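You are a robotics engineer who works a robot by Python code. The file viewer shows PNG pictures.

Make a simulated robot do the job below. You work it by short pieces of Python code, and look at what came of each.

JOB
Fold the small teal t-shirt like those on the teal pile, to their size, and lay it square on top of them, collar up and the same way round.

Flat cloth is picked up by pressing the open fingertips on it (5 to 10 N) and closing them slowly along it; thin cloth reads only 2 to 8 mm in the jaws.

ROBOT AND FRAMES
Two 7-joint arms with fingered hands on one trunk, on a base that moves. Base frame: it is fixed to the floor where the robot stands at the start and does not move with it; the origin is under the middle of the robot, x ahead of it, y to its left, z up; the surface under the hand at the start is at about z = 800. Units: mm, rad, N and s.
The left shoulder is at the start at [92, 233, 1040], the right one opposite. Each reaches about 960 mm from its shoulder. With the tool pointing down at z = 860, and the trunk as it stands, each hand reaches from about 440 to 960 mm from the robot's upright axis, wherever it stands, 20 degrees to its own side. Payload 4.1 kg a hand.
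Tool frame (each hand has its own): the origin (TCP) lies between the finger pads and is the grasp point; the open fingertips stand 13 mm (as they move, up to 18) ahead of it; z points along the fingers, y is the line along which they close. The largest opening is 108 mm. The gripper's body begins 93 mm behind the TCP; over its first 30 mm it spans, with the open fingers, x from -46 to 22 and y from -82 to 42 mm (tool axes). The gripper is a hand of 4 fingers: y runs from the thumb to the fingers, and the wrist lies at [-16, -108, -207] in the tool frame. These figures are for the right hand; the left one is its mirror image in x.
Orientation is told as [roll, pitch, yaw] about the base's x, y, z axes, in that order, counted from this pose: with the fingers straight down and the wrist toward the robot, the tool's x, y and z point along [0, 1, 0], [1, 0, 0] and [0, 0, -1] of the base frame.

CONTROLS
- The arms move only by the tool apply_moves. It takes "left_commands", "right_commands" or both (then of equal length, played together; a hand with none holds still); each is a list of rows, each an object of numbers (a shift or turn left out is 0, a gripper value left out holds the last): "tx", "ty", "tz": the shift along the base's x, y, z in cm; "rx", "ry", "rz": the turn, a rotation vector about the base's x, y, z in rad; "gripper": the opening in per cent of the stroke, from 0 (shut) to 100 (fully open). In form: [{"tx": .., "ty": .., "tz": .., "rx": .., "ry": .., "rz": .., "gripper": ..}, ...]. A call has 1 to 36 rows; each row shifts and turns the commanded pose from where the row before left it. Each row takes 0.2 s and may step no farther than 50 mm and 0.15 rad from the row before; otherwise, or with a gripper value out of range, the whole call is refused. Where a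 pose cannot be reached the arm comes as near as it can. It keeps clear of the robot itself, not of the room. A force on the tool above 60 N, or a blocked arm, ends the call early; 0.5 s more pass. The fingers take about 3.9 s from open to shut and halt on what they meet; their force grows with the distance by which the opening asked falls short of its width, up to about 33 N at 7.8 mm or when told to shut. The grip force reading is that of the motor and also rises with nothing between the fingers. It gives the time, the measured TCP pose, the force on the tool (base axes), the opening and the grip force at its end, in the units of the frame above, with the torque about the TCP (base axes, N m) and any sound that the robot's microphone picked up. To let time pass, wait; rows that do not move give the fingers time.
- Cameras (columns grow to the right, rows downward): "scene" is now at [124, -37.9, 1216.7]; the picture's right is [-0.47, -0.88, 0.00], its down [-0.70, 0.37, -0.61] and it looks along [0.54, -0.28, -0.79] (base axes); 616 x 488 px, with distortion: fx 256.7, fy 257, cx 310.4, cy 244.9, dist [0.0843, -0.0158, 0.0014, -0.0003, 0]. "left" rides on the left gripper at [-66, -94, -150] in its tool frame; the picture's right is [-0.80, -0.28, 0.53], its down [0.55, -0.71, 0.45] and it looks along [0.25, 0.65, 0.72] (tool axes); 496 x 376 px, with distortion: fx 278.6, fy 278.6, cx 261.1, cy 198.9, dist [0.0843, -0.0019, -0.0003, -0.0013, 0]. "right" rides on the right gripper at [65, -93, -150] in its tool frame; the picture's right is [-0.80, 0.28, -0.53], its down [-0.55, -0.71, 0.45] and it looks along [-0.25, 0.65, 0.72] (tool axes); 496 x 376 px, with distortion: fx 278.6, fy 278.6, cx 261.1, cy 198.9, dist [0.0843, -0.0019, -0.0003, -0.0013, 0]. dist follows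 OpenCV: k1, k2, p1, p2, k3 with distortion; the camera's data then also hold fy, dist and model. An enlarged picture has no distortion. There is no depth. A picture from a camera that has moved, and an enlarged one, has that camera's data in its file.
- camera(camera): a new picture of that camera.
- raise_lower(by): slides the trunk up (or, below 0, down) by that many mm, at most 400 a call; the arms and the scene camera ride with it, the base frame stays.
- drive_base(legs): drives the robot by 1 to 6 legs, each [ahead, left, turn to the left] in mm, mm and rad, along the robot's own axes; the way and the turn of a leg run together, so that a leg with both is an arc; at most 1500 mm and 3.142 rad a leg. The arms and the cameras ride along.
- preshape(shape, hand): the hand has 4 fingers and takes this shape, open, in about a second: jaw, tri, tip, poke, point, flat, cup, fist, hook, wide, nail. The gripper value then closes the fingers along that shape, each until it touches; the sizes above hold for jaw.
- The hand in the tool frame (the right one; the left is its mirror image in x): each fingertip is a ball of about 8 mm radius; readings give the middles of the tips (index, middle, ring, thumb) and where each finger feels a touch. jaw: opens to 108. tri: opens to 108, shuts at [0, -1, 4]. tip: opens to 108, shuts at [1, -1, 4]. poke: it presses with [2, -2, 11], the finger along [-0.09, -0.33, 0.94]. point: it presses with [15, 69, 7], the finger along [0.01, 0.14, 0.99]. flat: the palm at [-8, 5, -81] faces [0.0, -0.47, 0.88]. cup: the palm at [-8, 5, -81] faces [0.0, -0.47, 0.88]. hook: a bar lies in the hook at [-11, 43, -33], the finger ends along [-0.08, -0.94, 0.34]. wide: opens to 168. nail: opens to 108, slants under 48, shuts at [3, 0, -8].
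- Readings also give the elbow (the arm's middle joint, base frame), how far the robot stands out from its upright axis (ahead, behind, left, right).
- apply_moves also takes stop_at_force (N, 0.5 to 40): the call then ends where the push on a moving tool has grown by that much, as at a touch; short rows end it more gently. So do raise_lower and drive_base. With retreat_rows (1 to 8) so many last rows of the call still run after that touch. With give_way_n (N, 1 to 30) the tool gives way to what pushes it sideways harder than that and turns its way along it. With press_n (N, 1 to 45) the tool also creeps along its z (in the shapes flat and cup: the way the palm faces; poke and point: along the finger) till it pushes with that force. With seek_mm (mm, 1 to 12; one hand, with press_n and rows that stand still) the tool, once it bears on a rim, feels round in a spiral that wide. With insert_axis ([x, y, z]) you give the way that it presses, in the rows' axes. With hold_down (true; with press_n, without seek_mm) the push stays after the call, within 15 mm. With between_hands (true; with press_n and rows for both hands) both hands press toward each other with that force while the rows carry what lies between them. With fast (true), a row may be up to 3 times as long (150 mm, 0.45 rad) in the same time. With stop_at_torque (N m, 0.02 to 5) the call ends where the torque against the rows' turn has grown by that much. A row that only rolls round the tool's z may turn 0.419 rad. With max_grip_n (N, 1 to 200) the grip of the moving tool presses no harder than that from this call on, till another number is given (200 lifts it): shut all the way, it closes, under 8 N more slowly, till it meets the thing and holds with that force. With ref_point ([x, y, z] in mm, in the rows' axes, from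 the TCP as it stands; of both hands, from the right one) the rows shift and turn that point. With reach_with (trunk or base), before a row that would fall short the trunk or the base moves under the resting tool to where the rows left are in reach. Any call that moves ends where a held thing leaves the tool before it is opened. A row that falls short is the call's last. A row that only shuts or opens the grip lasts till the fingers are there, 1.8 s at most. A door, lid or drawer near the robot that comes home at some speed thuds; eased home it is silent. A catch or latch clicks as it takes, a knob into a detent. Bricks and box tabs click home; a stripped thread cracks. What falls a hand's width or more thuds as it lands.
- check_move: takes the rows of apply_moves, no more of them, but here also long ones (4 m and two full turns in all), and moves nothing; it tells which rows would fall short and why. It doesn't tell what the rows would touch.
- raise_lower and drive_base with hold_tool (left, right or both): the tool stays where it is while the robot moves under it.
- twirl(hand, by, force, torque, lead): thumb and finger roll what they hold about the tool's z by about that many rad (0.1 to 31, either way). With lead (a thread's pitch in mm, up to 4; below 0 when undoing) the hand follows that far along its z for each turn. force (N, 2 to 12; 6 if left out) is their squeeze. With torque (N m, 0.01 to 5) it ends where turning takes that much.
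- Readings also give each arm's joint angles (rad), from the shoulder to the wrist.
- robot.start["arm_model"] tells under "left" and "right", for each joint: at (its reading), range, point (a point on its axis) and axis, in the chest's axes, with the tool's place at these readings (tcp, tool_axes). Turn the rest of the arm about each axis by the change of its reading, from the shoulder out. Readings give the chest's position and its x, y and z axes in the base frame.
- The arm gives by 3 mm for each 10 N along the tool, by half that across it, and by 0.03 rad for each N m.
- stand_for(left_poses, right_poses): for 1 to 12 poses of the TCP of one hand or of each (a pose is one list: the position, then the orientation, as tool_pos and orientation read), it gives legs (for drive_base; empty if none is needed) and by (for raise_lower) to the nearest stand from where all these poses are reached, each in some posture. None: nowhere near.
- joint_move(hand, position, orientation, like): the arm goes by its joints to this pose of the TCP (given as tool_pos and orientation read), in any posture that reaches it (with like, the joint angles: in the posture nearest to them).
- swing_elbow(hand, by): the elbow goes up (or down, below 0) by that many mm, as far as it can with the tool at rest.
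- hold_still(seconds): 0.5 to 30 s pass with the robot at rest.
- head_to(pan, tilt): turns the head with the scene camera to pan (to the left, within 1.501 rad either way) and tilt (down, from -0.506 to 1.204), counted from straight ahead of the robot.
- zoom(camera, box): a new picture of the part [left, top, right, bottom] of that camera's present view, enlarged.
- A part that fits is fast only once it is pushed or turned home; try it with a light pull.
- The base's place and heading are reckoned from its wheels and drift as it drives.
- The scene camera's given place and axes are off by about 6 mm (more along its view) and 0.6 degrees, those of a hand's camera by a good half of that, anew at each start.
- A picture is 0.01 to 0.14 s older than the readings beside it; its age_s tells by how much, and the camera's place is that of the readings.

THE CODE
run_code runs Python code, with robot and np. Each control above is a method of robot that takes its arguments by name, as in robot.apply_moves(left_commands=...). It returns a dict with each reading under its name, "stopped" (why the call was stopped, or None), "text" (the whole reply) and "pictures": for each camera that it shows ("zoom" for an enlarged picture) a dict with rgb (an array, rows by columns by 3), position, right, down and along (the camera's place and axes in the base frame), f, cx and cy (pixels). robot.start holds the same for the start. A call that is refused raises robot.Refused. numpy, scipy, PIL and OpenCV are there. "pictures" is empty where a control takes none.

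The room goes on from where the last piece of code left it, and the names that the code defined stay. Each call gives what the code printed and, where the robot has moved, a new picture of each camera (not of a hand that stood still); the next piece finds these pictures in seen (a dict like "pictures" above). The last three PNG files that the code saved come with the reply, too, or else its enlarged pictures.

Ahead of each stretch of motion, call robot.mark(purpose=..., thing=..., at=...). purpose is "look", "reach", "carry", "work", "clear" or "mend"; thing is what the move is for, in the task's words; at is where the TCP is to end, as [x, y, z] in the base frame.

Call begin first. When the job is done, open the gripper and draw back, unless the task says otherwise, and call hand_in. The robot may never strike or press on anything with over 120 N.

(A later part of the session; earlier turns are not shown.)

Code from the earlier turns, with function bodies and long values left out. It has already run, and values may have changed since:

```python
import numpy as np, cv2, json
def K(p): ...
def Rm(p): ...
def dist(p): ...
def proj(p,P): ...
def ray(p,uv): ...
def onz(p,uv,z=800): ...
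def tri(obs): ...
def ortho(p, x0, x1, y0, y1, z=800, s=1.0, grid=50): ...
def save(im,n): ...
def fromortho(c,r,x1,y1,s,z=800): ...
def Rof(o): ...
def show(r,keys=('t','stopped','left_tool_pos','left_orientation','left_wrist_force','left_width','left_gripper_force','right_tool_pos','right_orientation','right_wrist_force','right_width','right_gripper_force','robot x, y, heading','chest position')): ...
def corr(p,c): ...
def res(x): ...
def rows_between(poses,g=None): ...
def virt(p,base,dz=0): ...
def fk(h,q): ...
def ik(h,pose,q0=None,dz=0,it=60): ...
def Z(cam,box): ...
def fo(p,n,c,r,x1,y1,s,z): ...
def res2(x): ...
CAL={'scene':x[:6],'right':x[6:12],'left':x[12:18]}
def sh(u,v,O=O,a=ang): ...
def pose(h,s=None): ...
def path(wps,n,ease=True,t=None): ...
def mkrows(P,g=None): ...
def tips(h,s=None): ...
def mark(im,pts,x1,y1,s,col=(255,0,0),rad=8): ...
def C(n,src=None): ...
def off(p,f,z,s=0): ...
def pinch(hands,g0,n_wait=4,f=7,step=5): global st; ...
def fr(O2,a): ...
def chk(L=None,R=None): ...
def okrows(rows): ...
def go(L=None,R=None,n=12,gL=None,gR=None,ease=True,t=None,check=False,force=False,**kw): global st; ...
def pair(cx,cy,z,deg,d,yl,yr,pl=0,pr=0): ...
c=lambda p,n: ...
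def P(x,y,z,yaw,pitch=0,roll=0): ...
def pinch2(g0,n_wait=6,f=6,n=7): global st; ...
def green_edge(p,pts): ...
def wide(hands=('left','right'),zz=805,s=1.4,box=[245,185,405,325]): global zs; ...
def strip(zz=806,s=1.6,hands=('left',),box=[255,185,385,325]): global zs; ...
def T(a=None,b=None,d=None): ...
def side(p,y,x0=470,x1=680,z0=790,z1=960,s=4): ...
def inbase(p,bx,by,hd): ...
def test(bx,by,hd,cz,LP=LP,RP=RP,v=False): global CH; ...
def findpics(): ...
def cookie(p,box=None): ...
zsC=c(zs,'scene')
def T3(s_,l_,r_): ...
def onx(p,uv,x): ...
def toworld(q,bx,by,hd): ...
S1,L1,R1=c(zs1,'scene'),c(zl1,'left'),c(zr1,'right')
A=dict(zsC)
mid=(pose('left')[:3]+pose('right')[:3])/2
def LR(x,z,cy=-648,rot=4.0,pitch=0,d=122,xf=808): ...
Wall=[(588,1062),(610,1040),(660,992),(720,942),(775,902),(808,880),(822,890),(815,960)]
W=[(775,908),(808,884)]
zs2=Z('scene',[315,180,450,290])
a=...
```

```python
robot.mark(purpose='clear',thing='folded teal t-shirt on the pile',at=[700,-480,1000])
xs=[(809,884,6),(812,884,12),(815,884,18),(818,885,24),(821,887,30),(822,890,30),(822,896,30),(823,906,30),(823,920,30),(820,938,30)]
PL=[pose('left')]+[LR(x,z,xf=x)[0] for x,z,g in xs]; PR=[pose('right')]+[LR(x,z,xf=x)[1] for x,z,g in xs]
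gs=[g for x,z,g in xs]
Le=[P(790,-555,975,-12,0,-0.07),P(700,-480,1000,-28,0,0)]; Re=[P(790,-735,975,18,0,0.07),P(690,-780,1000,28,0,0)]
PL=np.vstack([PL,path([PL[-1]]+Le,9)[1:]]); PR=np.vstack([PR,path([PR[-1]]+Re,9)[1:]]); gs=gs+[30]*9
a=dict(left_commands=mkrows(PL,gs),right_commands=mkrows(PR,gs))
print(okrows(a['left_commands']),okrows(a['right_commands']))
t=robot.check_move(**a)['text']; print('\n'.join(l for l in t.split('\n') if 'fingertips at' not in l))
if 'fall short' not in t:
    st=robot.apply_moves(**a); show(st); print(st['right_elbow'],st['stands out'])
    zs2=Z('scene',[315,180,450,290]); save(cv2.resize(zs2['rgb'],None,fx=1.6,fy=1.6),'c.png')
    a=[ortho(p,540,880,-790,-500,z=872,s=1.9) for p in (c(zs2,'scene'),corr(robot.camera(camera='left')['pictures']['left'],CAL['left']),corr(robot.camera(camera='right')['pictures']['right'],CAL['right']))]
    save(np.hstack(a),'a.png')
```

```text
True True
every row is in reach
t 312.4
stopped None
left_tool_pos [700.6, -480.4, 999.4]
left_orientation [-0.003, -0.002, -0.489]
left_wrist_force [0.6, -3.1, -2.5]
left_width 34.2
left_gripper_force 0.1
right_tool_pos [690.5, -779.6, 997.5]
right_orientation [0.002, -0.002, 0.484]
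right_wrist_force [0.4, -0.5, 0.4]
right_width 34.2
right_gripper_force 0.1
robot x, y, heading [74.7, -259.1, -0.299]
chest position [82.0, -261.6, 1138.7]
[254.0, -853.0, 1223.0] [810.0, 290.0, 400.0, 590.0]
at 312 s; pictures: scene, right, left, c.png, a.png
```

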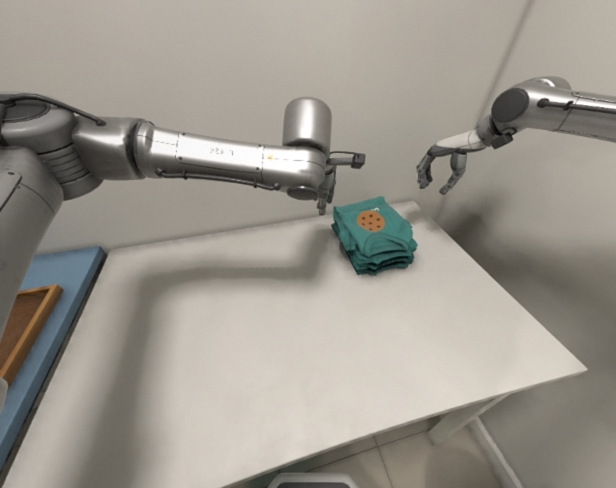

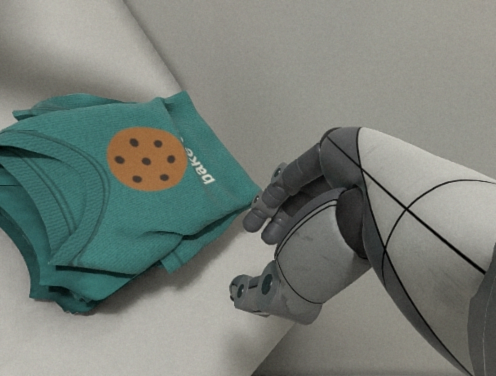

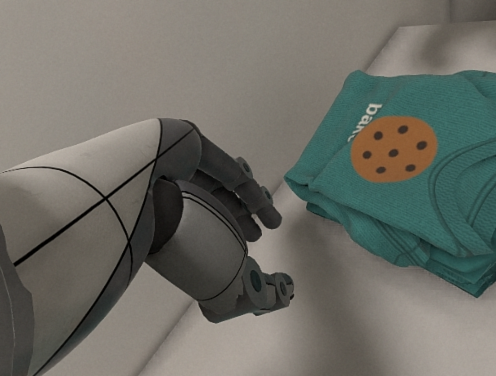

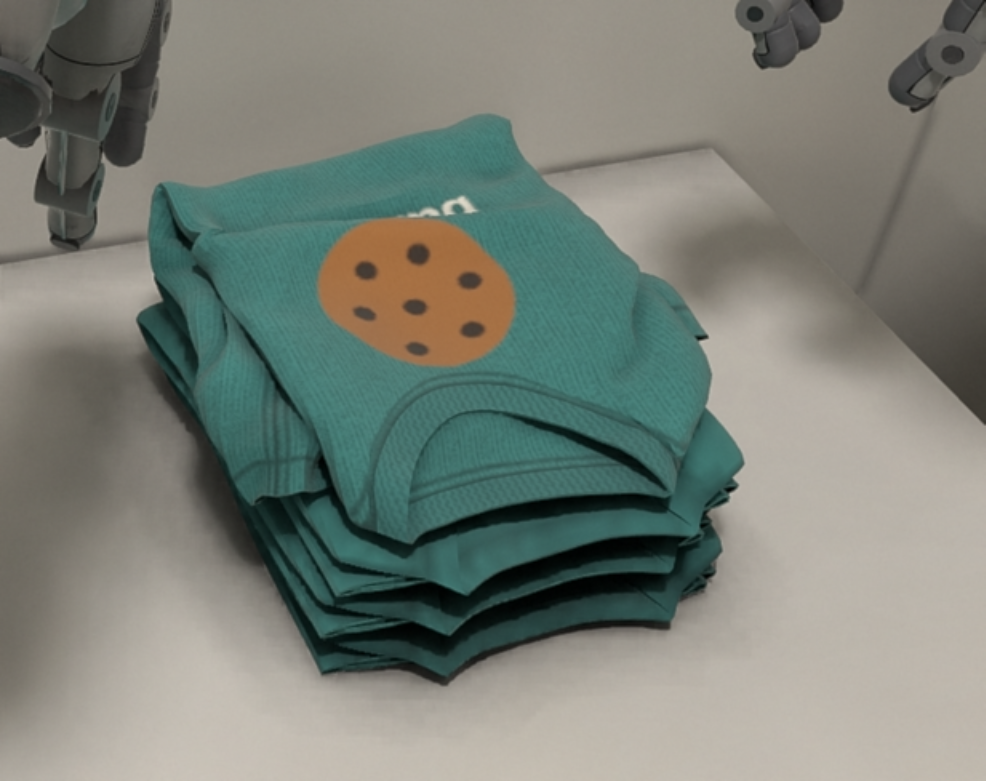

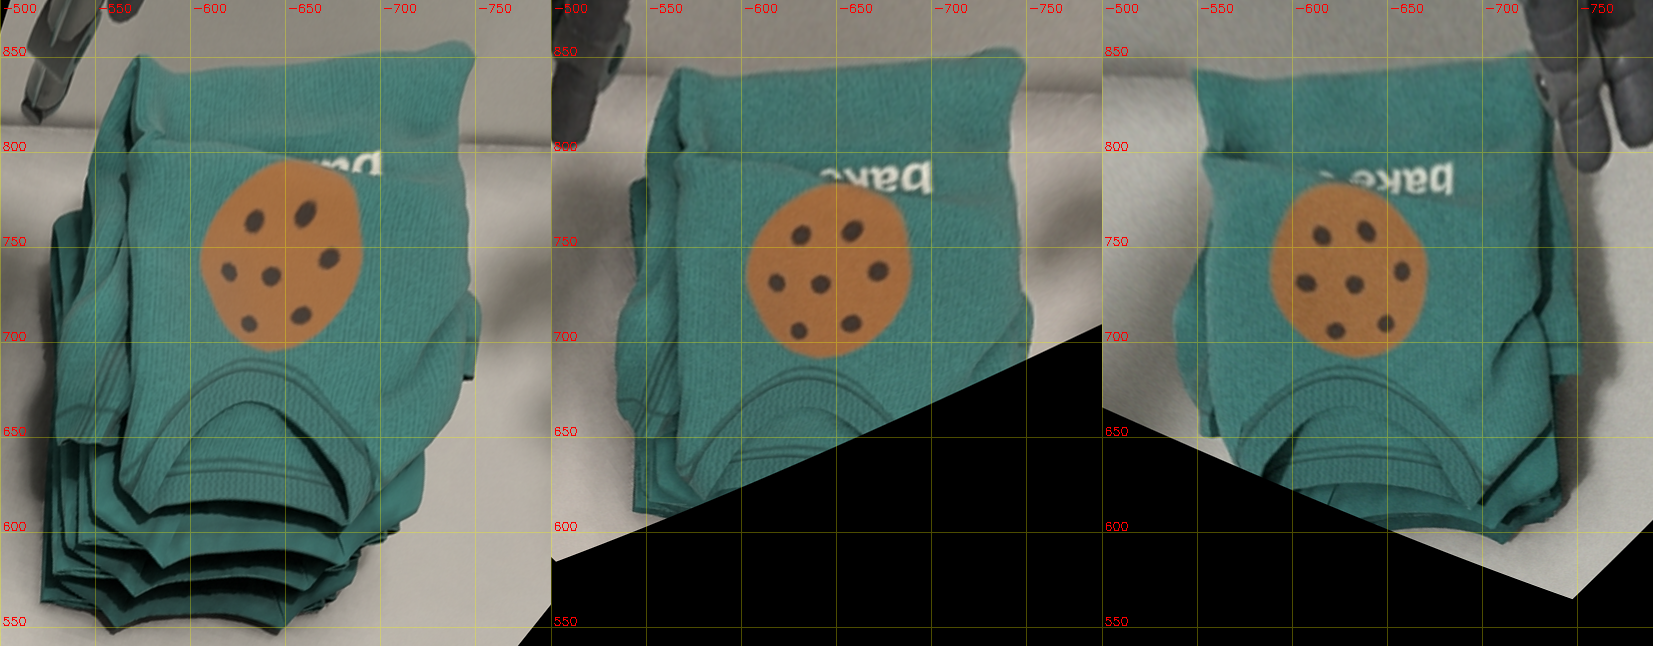

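```python
zl2=Z('left',[270,50,496,300]); zr2=Z('right',[0,70,280,330]); zs2=Z('scene',[325,190,425,280])
S2,L2,R2=c(zs2,'scene'),c(zl2,'left'),c(zr2,'right')
save(cv2.resize(zs2['rgb'],None,fx=2,fy=2,interpolation=cv2.INTER_CUBIC),'a.png'); save(cv2.resize(zl2['rgb'],None,fx=2.5,fy=2.5,interpolation=cv2.INTER_CUBIC),'b.png'); save(cv2.resize(zr2['rgb'],None,fx=2.5,fy=2.5,interpolation=cv2.INTER_CUBIC),'c.png')
```

```text
at 312 s; pictures: a.png, b.png, c.png
```

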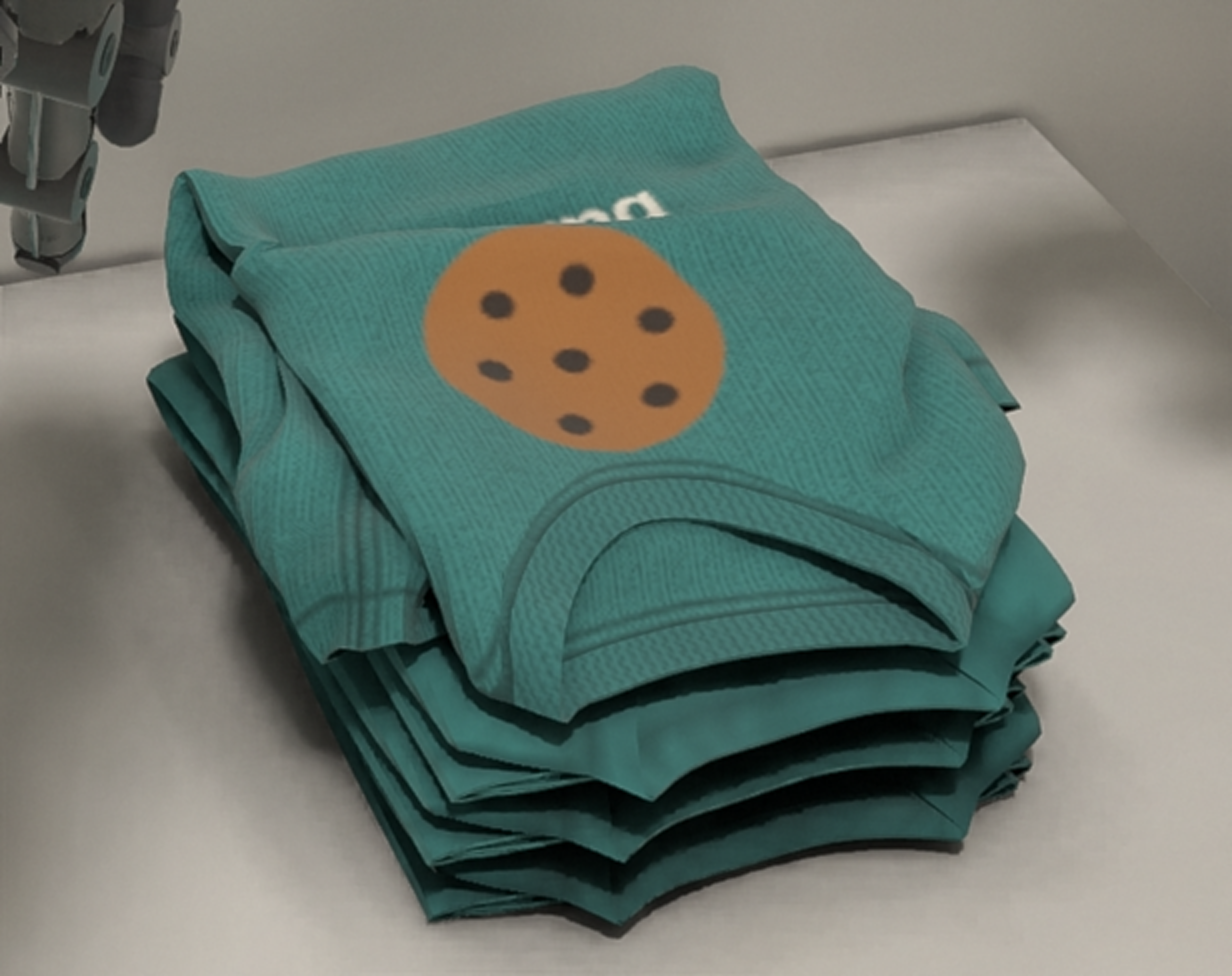

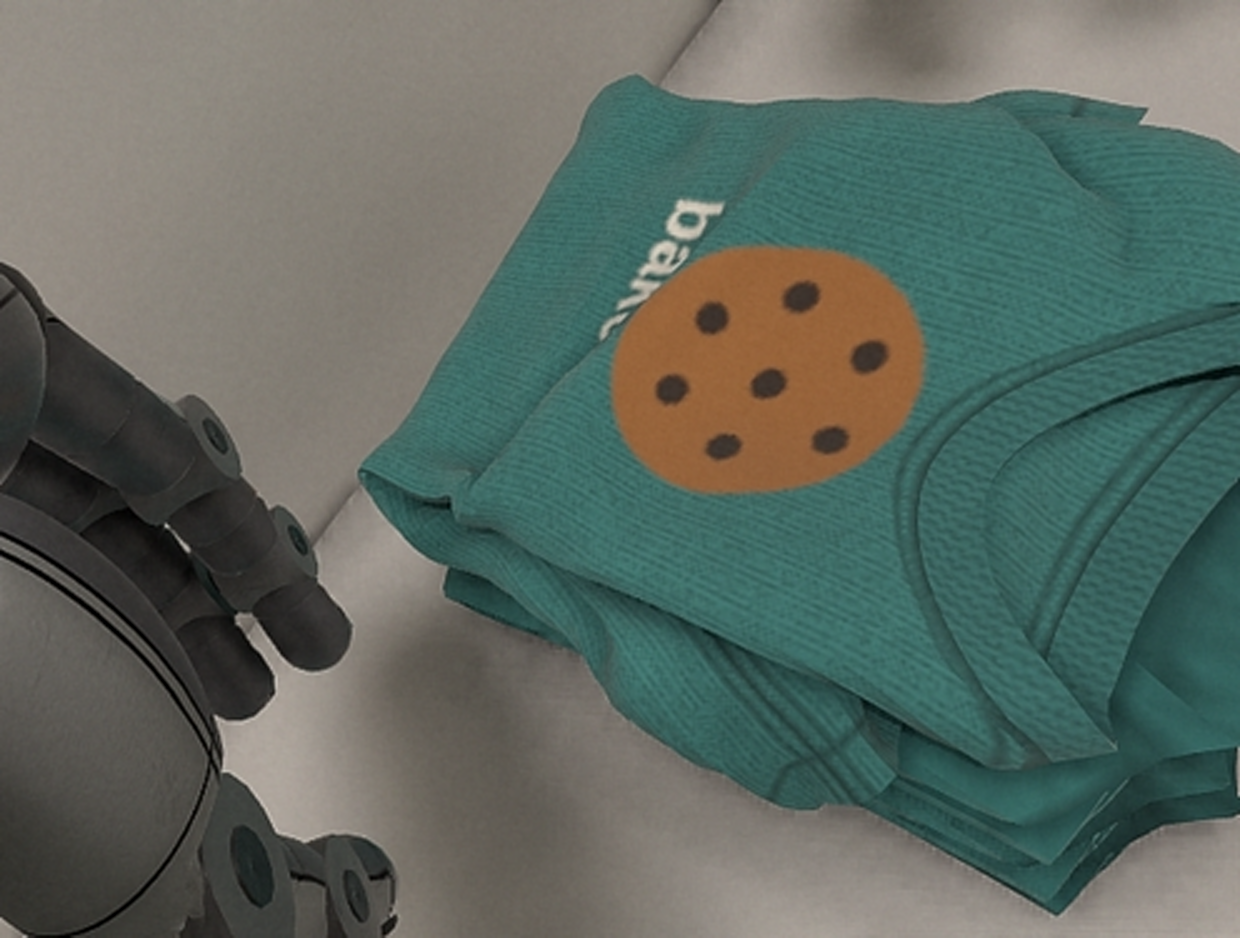

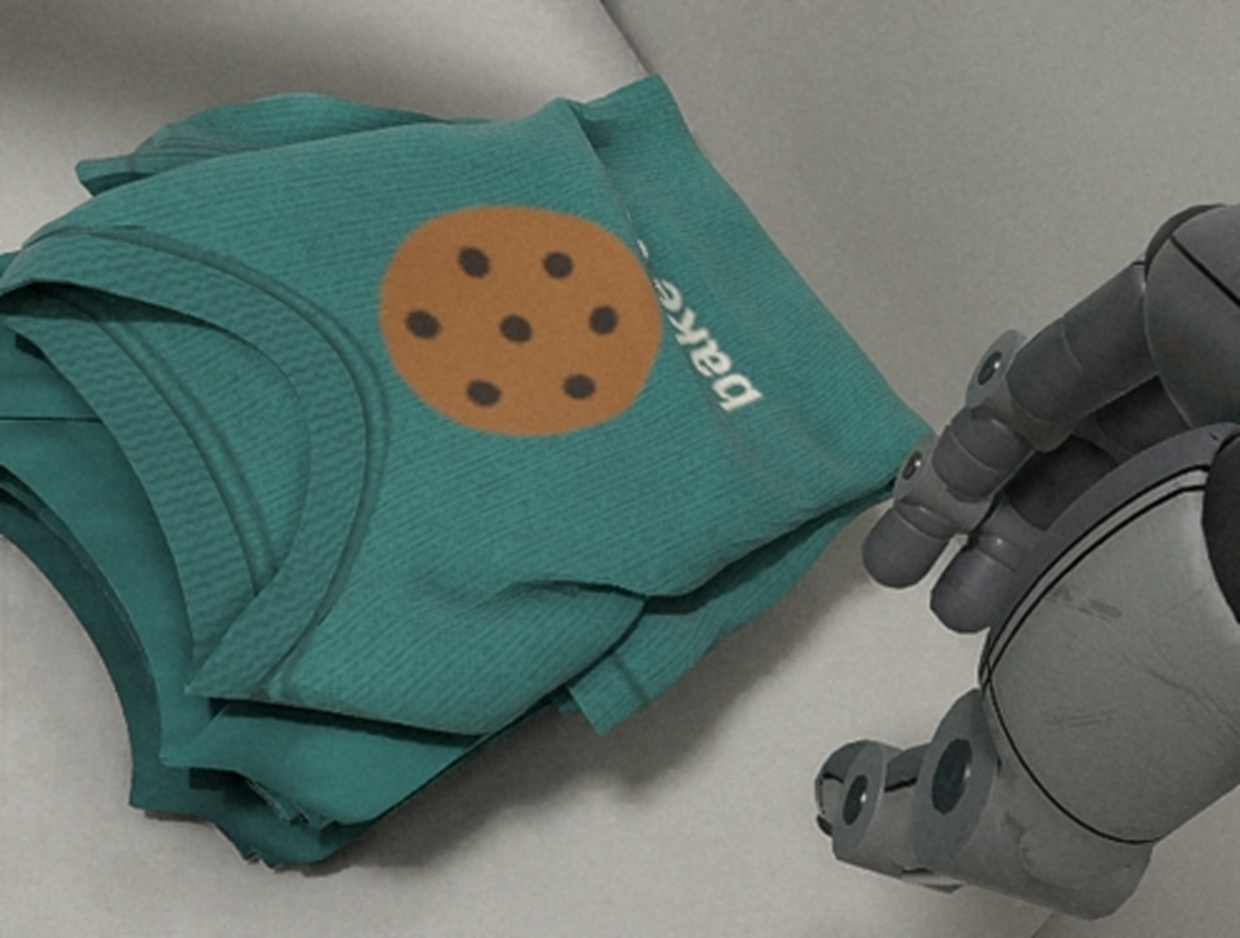

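```python
def T(nm,s_=None,l_=None,r_=None):
    o=[]
    if s_: o.append((S2,np.array(s_)/2))
    if l_: o.append((L2,np.array(l_)/2.5))
    if r_: o.append((R2,np.array(r_)/2.5))
    X,e=tri(o); print(nm,np.round(X),np.round(np.abs(e).max(),1)); return X
T('chip c',(571,360),(768,383),(515,328))
T('chip farL',(497,304),(671,389),(558,265))
T('chip farR',(577,279),(711,317),(603,320))
T('chip L',(494,371),(722,446),(474,262))
T('chip R',(655,320),(800,296),(579,387))
T('chip nearL',(574,424),(829,440),(423,324))
T('chip nearR',(659,395),(868,356),(483,393))
T('fold L',(186,172),(364,466),(657,75))
T('fold R',(705,70),(637,76),None)
T('hump L',(262,243),(468,478),(565,100))
T('b',(645,192),(680,201),(760,400))
T('tipL',(568,722),(1114,748),None)
T('tipR',(964,646),None,(187,692))
T('shL',(485,695),(995,766),None)
T('shR',(1024,465),None,(490,735))
T('hemR',(1019,407),(1147,109),(602,735))
T('hemL',(326,660),(850,805),(78,165))
T('hemLbulge',(240,480),(620,700),(300,93))
T('pile tipR',(1002,706),None,(161,764))
T('pile shR',(1074,596),None,(335,824))
T('pile hemL',(452,800),(1048,862),None)
T('pile bottom L',(429,920),(1057,913),None)
T('front neck',(680,521),(990,500),(308,440))
```

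```text
chip c [ 726. -637.  880.] 0.6
chip farL [ 747. -624.  886.] 0.3
chip farR [ 747. -648.  890.] 0.2
chip L [ 726. -614.  882.] 0.4
chip R [ 730. -663.  885.] 0.3
chip nearL [ 703. -627.  878.] 0.5
chip nearR [ 706. -653.  879.] 0.3
fold L [ 825. -563.  891.] 0.7
fold R [ 818. -723.  899.] 0.3
hump L [ 782. -570.  894.] 3.5
b [ 784. -689.  884.] 0.9
tipL [ 618. -584.  862.] 1.0
tipR [ 613. -692.  862.] 0.9
shL [ 635. -570.  859.] 1.7
shR [ 661. -737.  871.] 0.5
hemR [ 685. -753.  868.] 1.3
hemL [ 657. -542.  859.] 7.6
hemLbulge [ 715. -538.  872.] 1.9
pile tipR [ 604. -701.  847.] 1.0
pile shR [ 626. -735.  855.] 0.3
pile hemL [ 620. -558.  840.] 1.1
pile bottom L [ 618. -556.  798.] 1.0
front neck [ 668. -639.  863.] 11.4
at 312 s; pictures: none, as the robot has not moved
```

```python
robot.mark(purpose='work',thing='smooth the fold end of the teal t-shirt on the pile',at=[790,-592,877])
go([P(765,-565,960,-17,0.03,-0.07),P(785,-590,912,-12,0.06,-0.1)],[P(760,-725,960,19,0.03,0.07),P(782,-700,914,14,0.06,0.1)],n=10,gL=36,gR=36)
gs=[36,37,39,41,44,46,46]
go([P(787,-590,895,-12,0.06,-0.1),P(792,-590,877,-12,0.06,-0.1)],[P(785,-700,895,14,0.06,0.1),P(791,-700,877,14,0.06,0.1)],n=7,gL=gs,gR=gs,ease=False,stop_at_force=9)
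print(np.round(tips('left')),np.round(tips('right')))
```

```text
t 314.8
stopped None
left_tool_pos [785.1, -589.5, 910.6]
left_orientation [-0.096, 0.059, -0.211]
left_wrist_force [-1.9, -0.5, 1.8]
left_width 38.7
left_gripper_force 0.0
right_tool_pos [782.4, -700.1, 913.7]
right_orientation [0.1, 0.063, 0.253]
right_wrist_force [-1.2, -0.6, 2.0]
right_width 39.0
right_gripper_force 0.1
robot x, y, heading [74.7, -259.1, -0.299]
chest position [82.7, -261.9, 1139.2]
t 317.2
stopped stopped in row 7 (right hand): the force on the tool changed by as much as was asked; the commanded pose now lies on the row's line, as far along as the tool got
left_tool_pos [791.8, -590.6, 882.6]
left_orientation [-0.105, 0.058, -0.211]
left_wrist_force [-0.9, -1.2, 5.9]
left_width 49.2
left_gripper_force 0.1
right_tool_pos [791.0, -699.8, 885.1]
right_orientation [0.096, 0.054, 0.236]
right_wrist_force [-2.8, -1.2, 5.7]
right_width 49.8
right_gripper_force 0.2
robot x, y, heading [74.7, -259.1, -0.299]
chest position [81.3, -261.0, 1139.2]
[[ 821. -606.  878.]
 [ 825. -588.  875.]
 [ 830. -570.  877.]
 [ 759. -581.  881.]] [[ 821. -683.  880.]
 [ 826. -701.  877.]
 [ 829. -718.  880.]
 [ 758. -710.  883.]]
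at 317 s; pictures: scene, right, left
```

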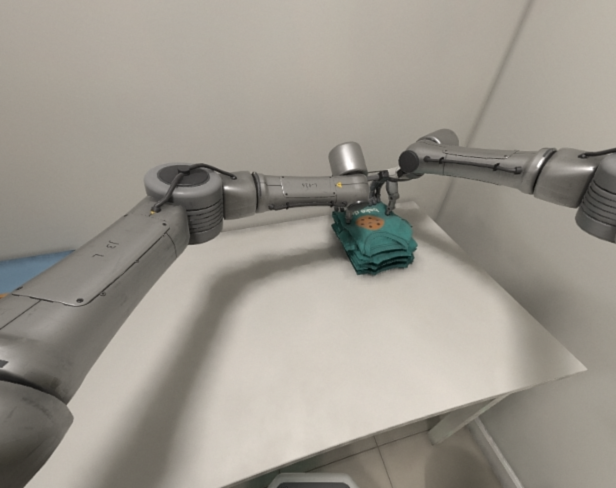

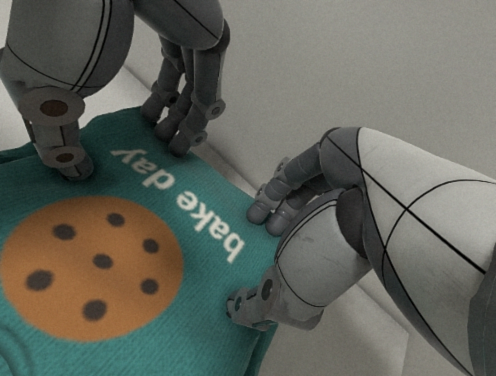

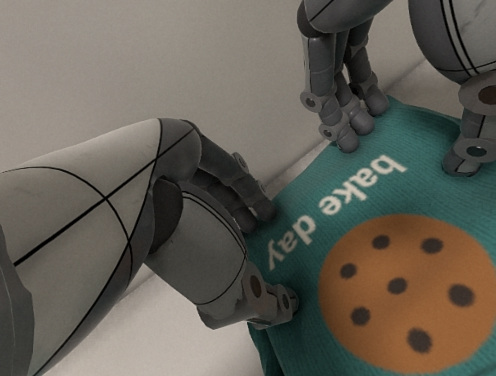

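```python
robot.mark(purpose='reach',thing='sides of the teal t-shirt on the pile',at=[690,-485,866])
go([P(792,-590,905,-12,0.05,-0.1),P(765,-565,945,-20,0.02,-0.06),P(700,-525,965,-35,0,-0.02)],[P(791,-700,907,14,0.05,0.1),P(765,-725,945,20,0.02,0.06),P(700,-765,965,35,0,0.02)],n=11,gL=46,gR=46)
def look3(z=875,bl=[250,40,496,330],br=[0,40,280,340],bs=[322,188,428,282]):
    global S2,L2,R2,zs2,zl2,zr2
    zl2=Z('left',bl); zr2=Z('right',br); zs2=Z('scene',bs)
    S2,L2,R2=c(zs2,'scene'),c(zl2,'left'),c(zr2,'right')
    save(cv2.resize(zs2['rgb'],None,fx=2,fy=2,interpolation=cv2.INTER_CUBIC),'c.png')
    save(np.hstack([cv2.resize(z_['rgb'],None,fx=1.7,fy=1.7,interpolation=cv2.INTER_CUBIC) for z_ in (zl2,zr2)]),'b.png')
    save(np.hstack([ortho(p,560,880,-790,-500,z=z,s=1.9) for p in (S2,L2,R2)]),'a.png')
look3()
```

```text
t 319.9
stopped None
left_tool_pos [699.4, -524.5, 962.6]
left_orientation [-0.017, 0.0, -0.602]
left_wrist_force [-0.3, -2.4, 0.4]
left_width 50.4
left_gripper_force 0.1
right_tool_pos [698.3, -765.2, 961.2]
right_orientation [0.019, 0.002, 0.614]
right_wrist_force [1.7, 1.2, 0.8]
right_width 49.8
right_gripper_force 0.0
robot x, y, heading [74.7, -259.1, -0.299]
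chest position [82.0, -261.7, 1138.9]
at 320 s; pictures: scene, right, left, c.png, b.png, a.png
```

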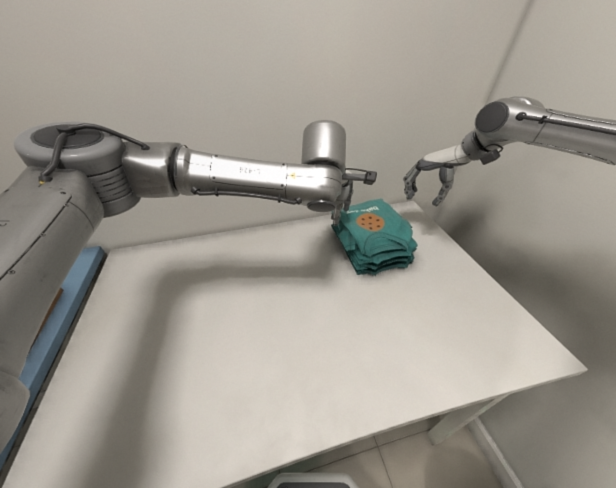

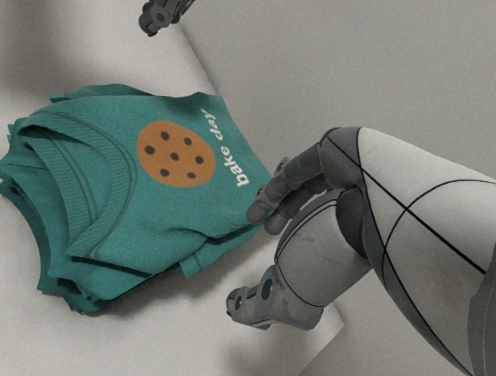

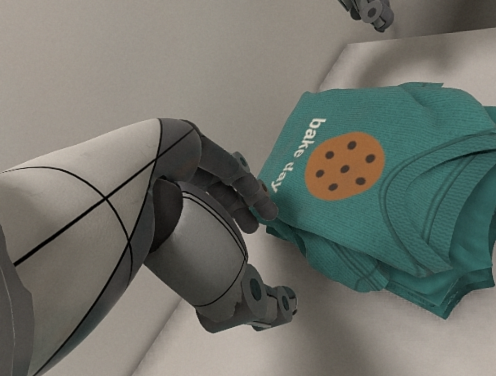

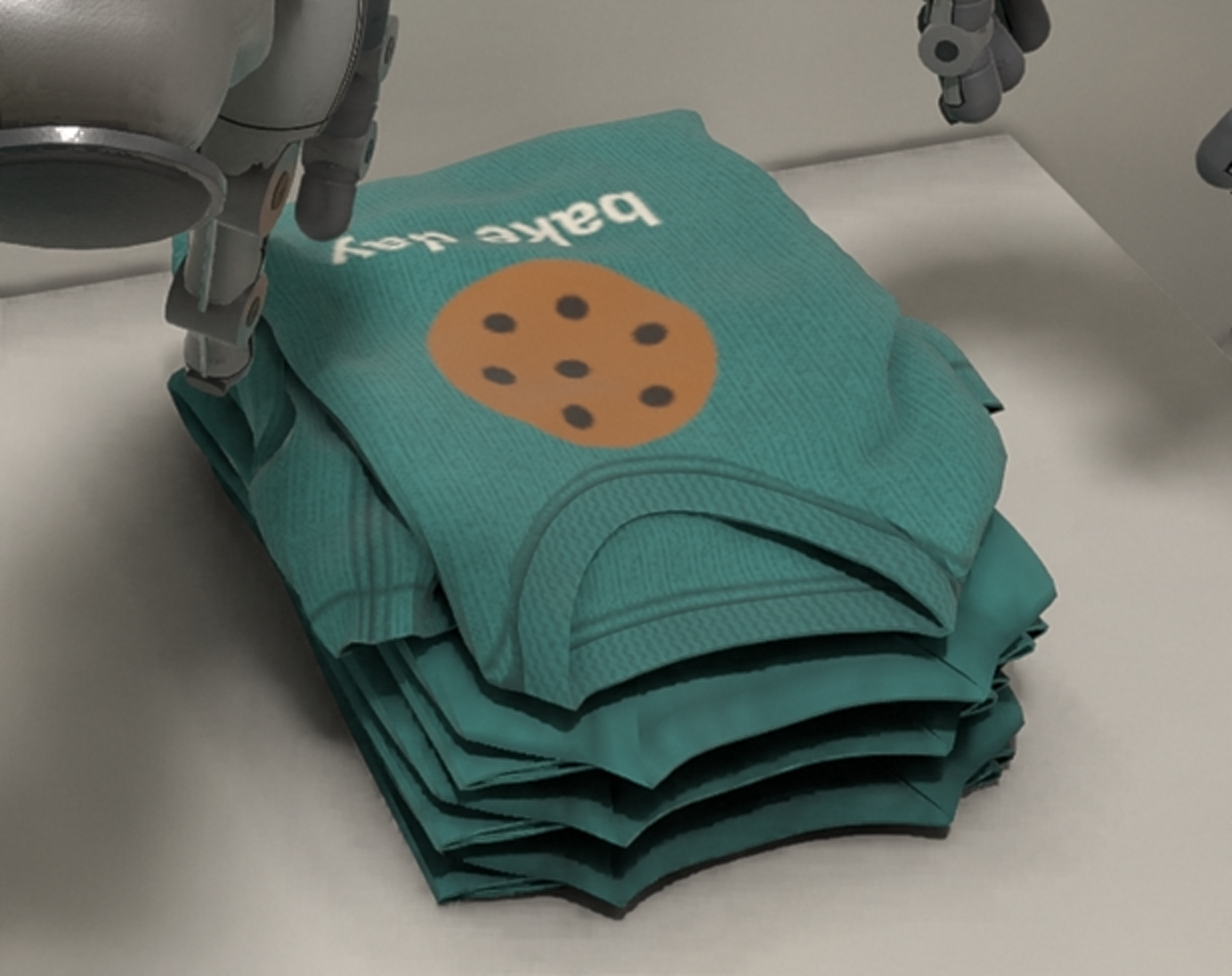

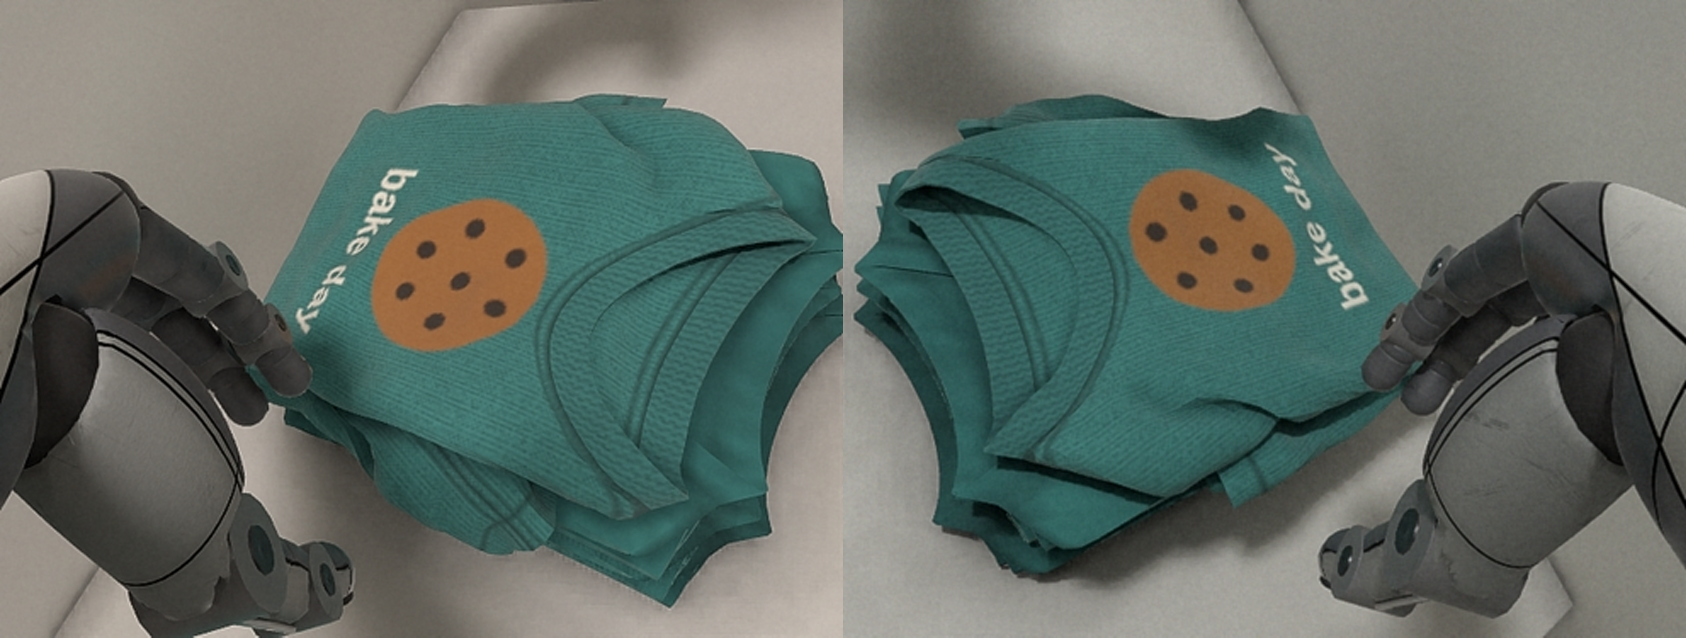

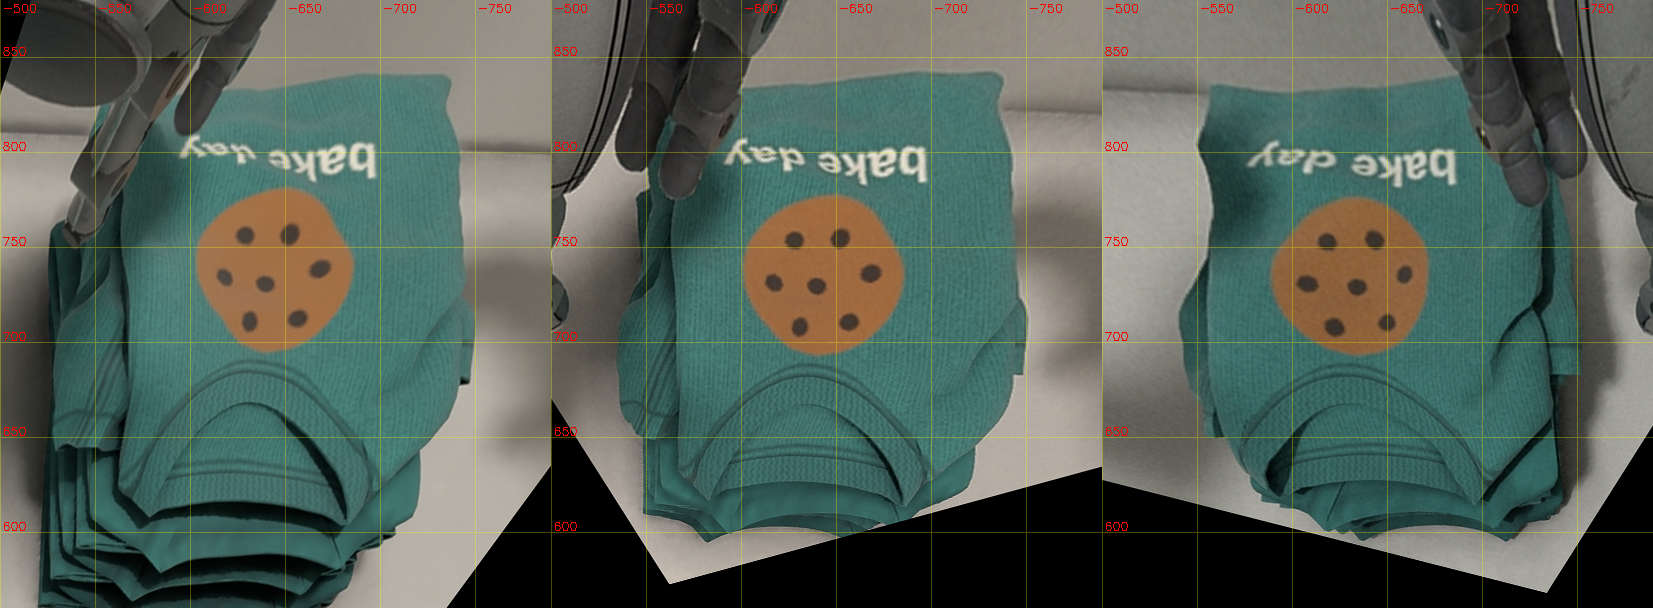

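```python
sc=C('scene')
print([np.round(onx(sc,uv,900)) for uv in [(490,92),(527,5),(440,212)]],[np.round(onz(sc,uv,0)) for uv in [(468,420),(505,485)]])
Lw=[P(688,-492,915,-70,0,0),P(686,-488,868,-85,0,0),P(686,-526,868,-85,0,0),P(686,-524,930,-85,0,0)]
Rw=[P(695,-797,915,68,0,0),P(694,-801,868,80,0,0),P(694,-769,868,80,0,0),P(694,-771,930,80,0,0)]
chk(Lw,Rw)
test(74.7,-259.1,-0.299,1139,LP=Lw,RP=Rw,v=True)
```

```text
[array([  900., -1059.,  1134.]), array([  900., -1054.,  1313.]), array([  900., -1072.,   702.])] [array([  328., -1040.,     0.]), array([  131., -1022.,     0.])]
every row is in reach
left [ 1.43  0.7  -1.4   1.84  1.15 -0.88  0.65] 0.0 0.68 [ 622.  -45. 1147.]
left [ 1.35  0.68 -1.36  1.75  1.33 -0.8   0.22] 0.0 0.76 [ 620.  -45. 1113.]
left [ 1.34  0.57 -1.31  1.65  1.31 -0.85  0.2 ] 0.0 0.86 [ 618.  -82. 1098.]
left [ 1.4   0.6  -1.23  1.68  1.39 -0.95  0.2 ] 0.0 0.83 [ 621.  -79. 1128.]
right [ 1.23  0.9  -0.9   0.97  1.97 -1.47 -1.21] 0.0 0.54 [ 339. -809. 1121.]
right [ 1.26  0.75 -0.92  0.67  1.95 -1.61 -1.55] 0.0 0.4 [ 380. -769. 1108.]
right [ 1.21  0.81 -0.92  0.89  1.96 -1.54 -1.41] 0.0 0.47 [ 361. -787. 1099.]
right [ 1.3   0.86 -0.95  0.92  2.02 -1.59 -1.36] 0.0 0.42 [ 359. -793. 1135.]
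at 320 s; pictures: scene
```

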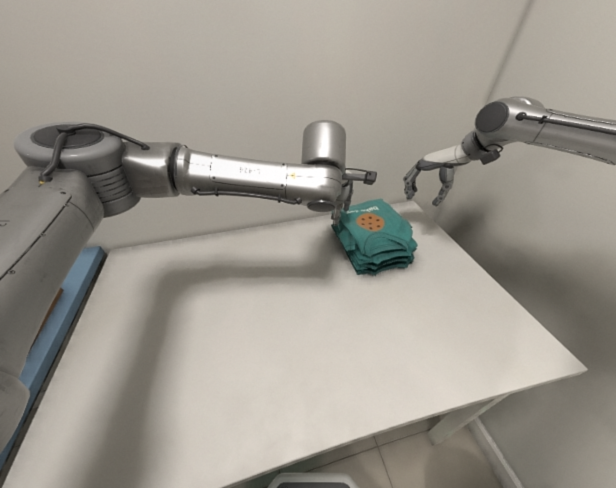

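```python
robot.mark(purpose='work',thing='square the sides of the teal t-shirt on the pile',at=[686,-526,868])
go([P(688,-493,915,-70,0,0),P(686,-488,869,-85,0,0)],[P(695,-793,915,66,0,0),P(694,-797,869,78,0,0)],n=11,gL=42,gR=42)
go([P(686,-528,868,-85,0,0)],[P(694,-765,868,78,0,0)],n=7,gL=42,gR=42,stop_at_force=8)
print(np.round(tips('left')),np.round(tips('right')))
look3(z=868,bl=[200,60,496,376],br=[0,60,296,376],bs=[305,180,445,290])
```

```text
t 322.5
stopped None
left_tool_pos [686.3, -487.7, 869.4]
left_orientation [-0.003, 0.0, -1.489]
left_wrist_force [-0.8, -1.9, 0.4]
left_width 47.1
left_gripper_force 0.0
right_tool_pos [694.6, -797.4, 869.1]
right_orientation [0.005, 0.0, 1.36]
right_wrist_force [1.3, 0.6, 2.1]
right_width 47.1
right_gripper_force 0.1
robot x, y, heading [74.7, -259.1, -0.299]
chest position [82.5, -261.3, 1139.8]
t 324.7
stopped stopped in row 6 (left hand): the force on the tool changed by as much as was asked; the commanded pose now lies on the row's line, as far along as the tool got
left_tool_pos [685.9, -517.4, 869.6]
left_orientation [-0.002, -0.003, -1.487]
left_wrist_force [-1.4, 3.2, 3.6]
left_width 44.7
left_gripper_force 0.0
right_tool_pos [694.0, -772.7, 869.8]
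right_orientation [-0.004, 0.002, 1.356]
right_wrist_force [0.0, -0.6, 4.8]
right_width 45.6
right_gripper_force 0.0
robot x, y, heading [74.7, -259.1, -0.299]
chest position [82.0, -260.7, 1139.8]
[[ 681. -547.  865.]
 [ 698. -545.  865.]
 [ 716. -546.  870.]
 [ 687. -486.  866.]] [[ 692. -743.  866.]
 [ 709. -745.  866.]
 [ 728. -749.  869.]
 [ 689. -803.  868.]]
at 325 s; pictures: scene, right, left, c.png, b.png, a.png
```

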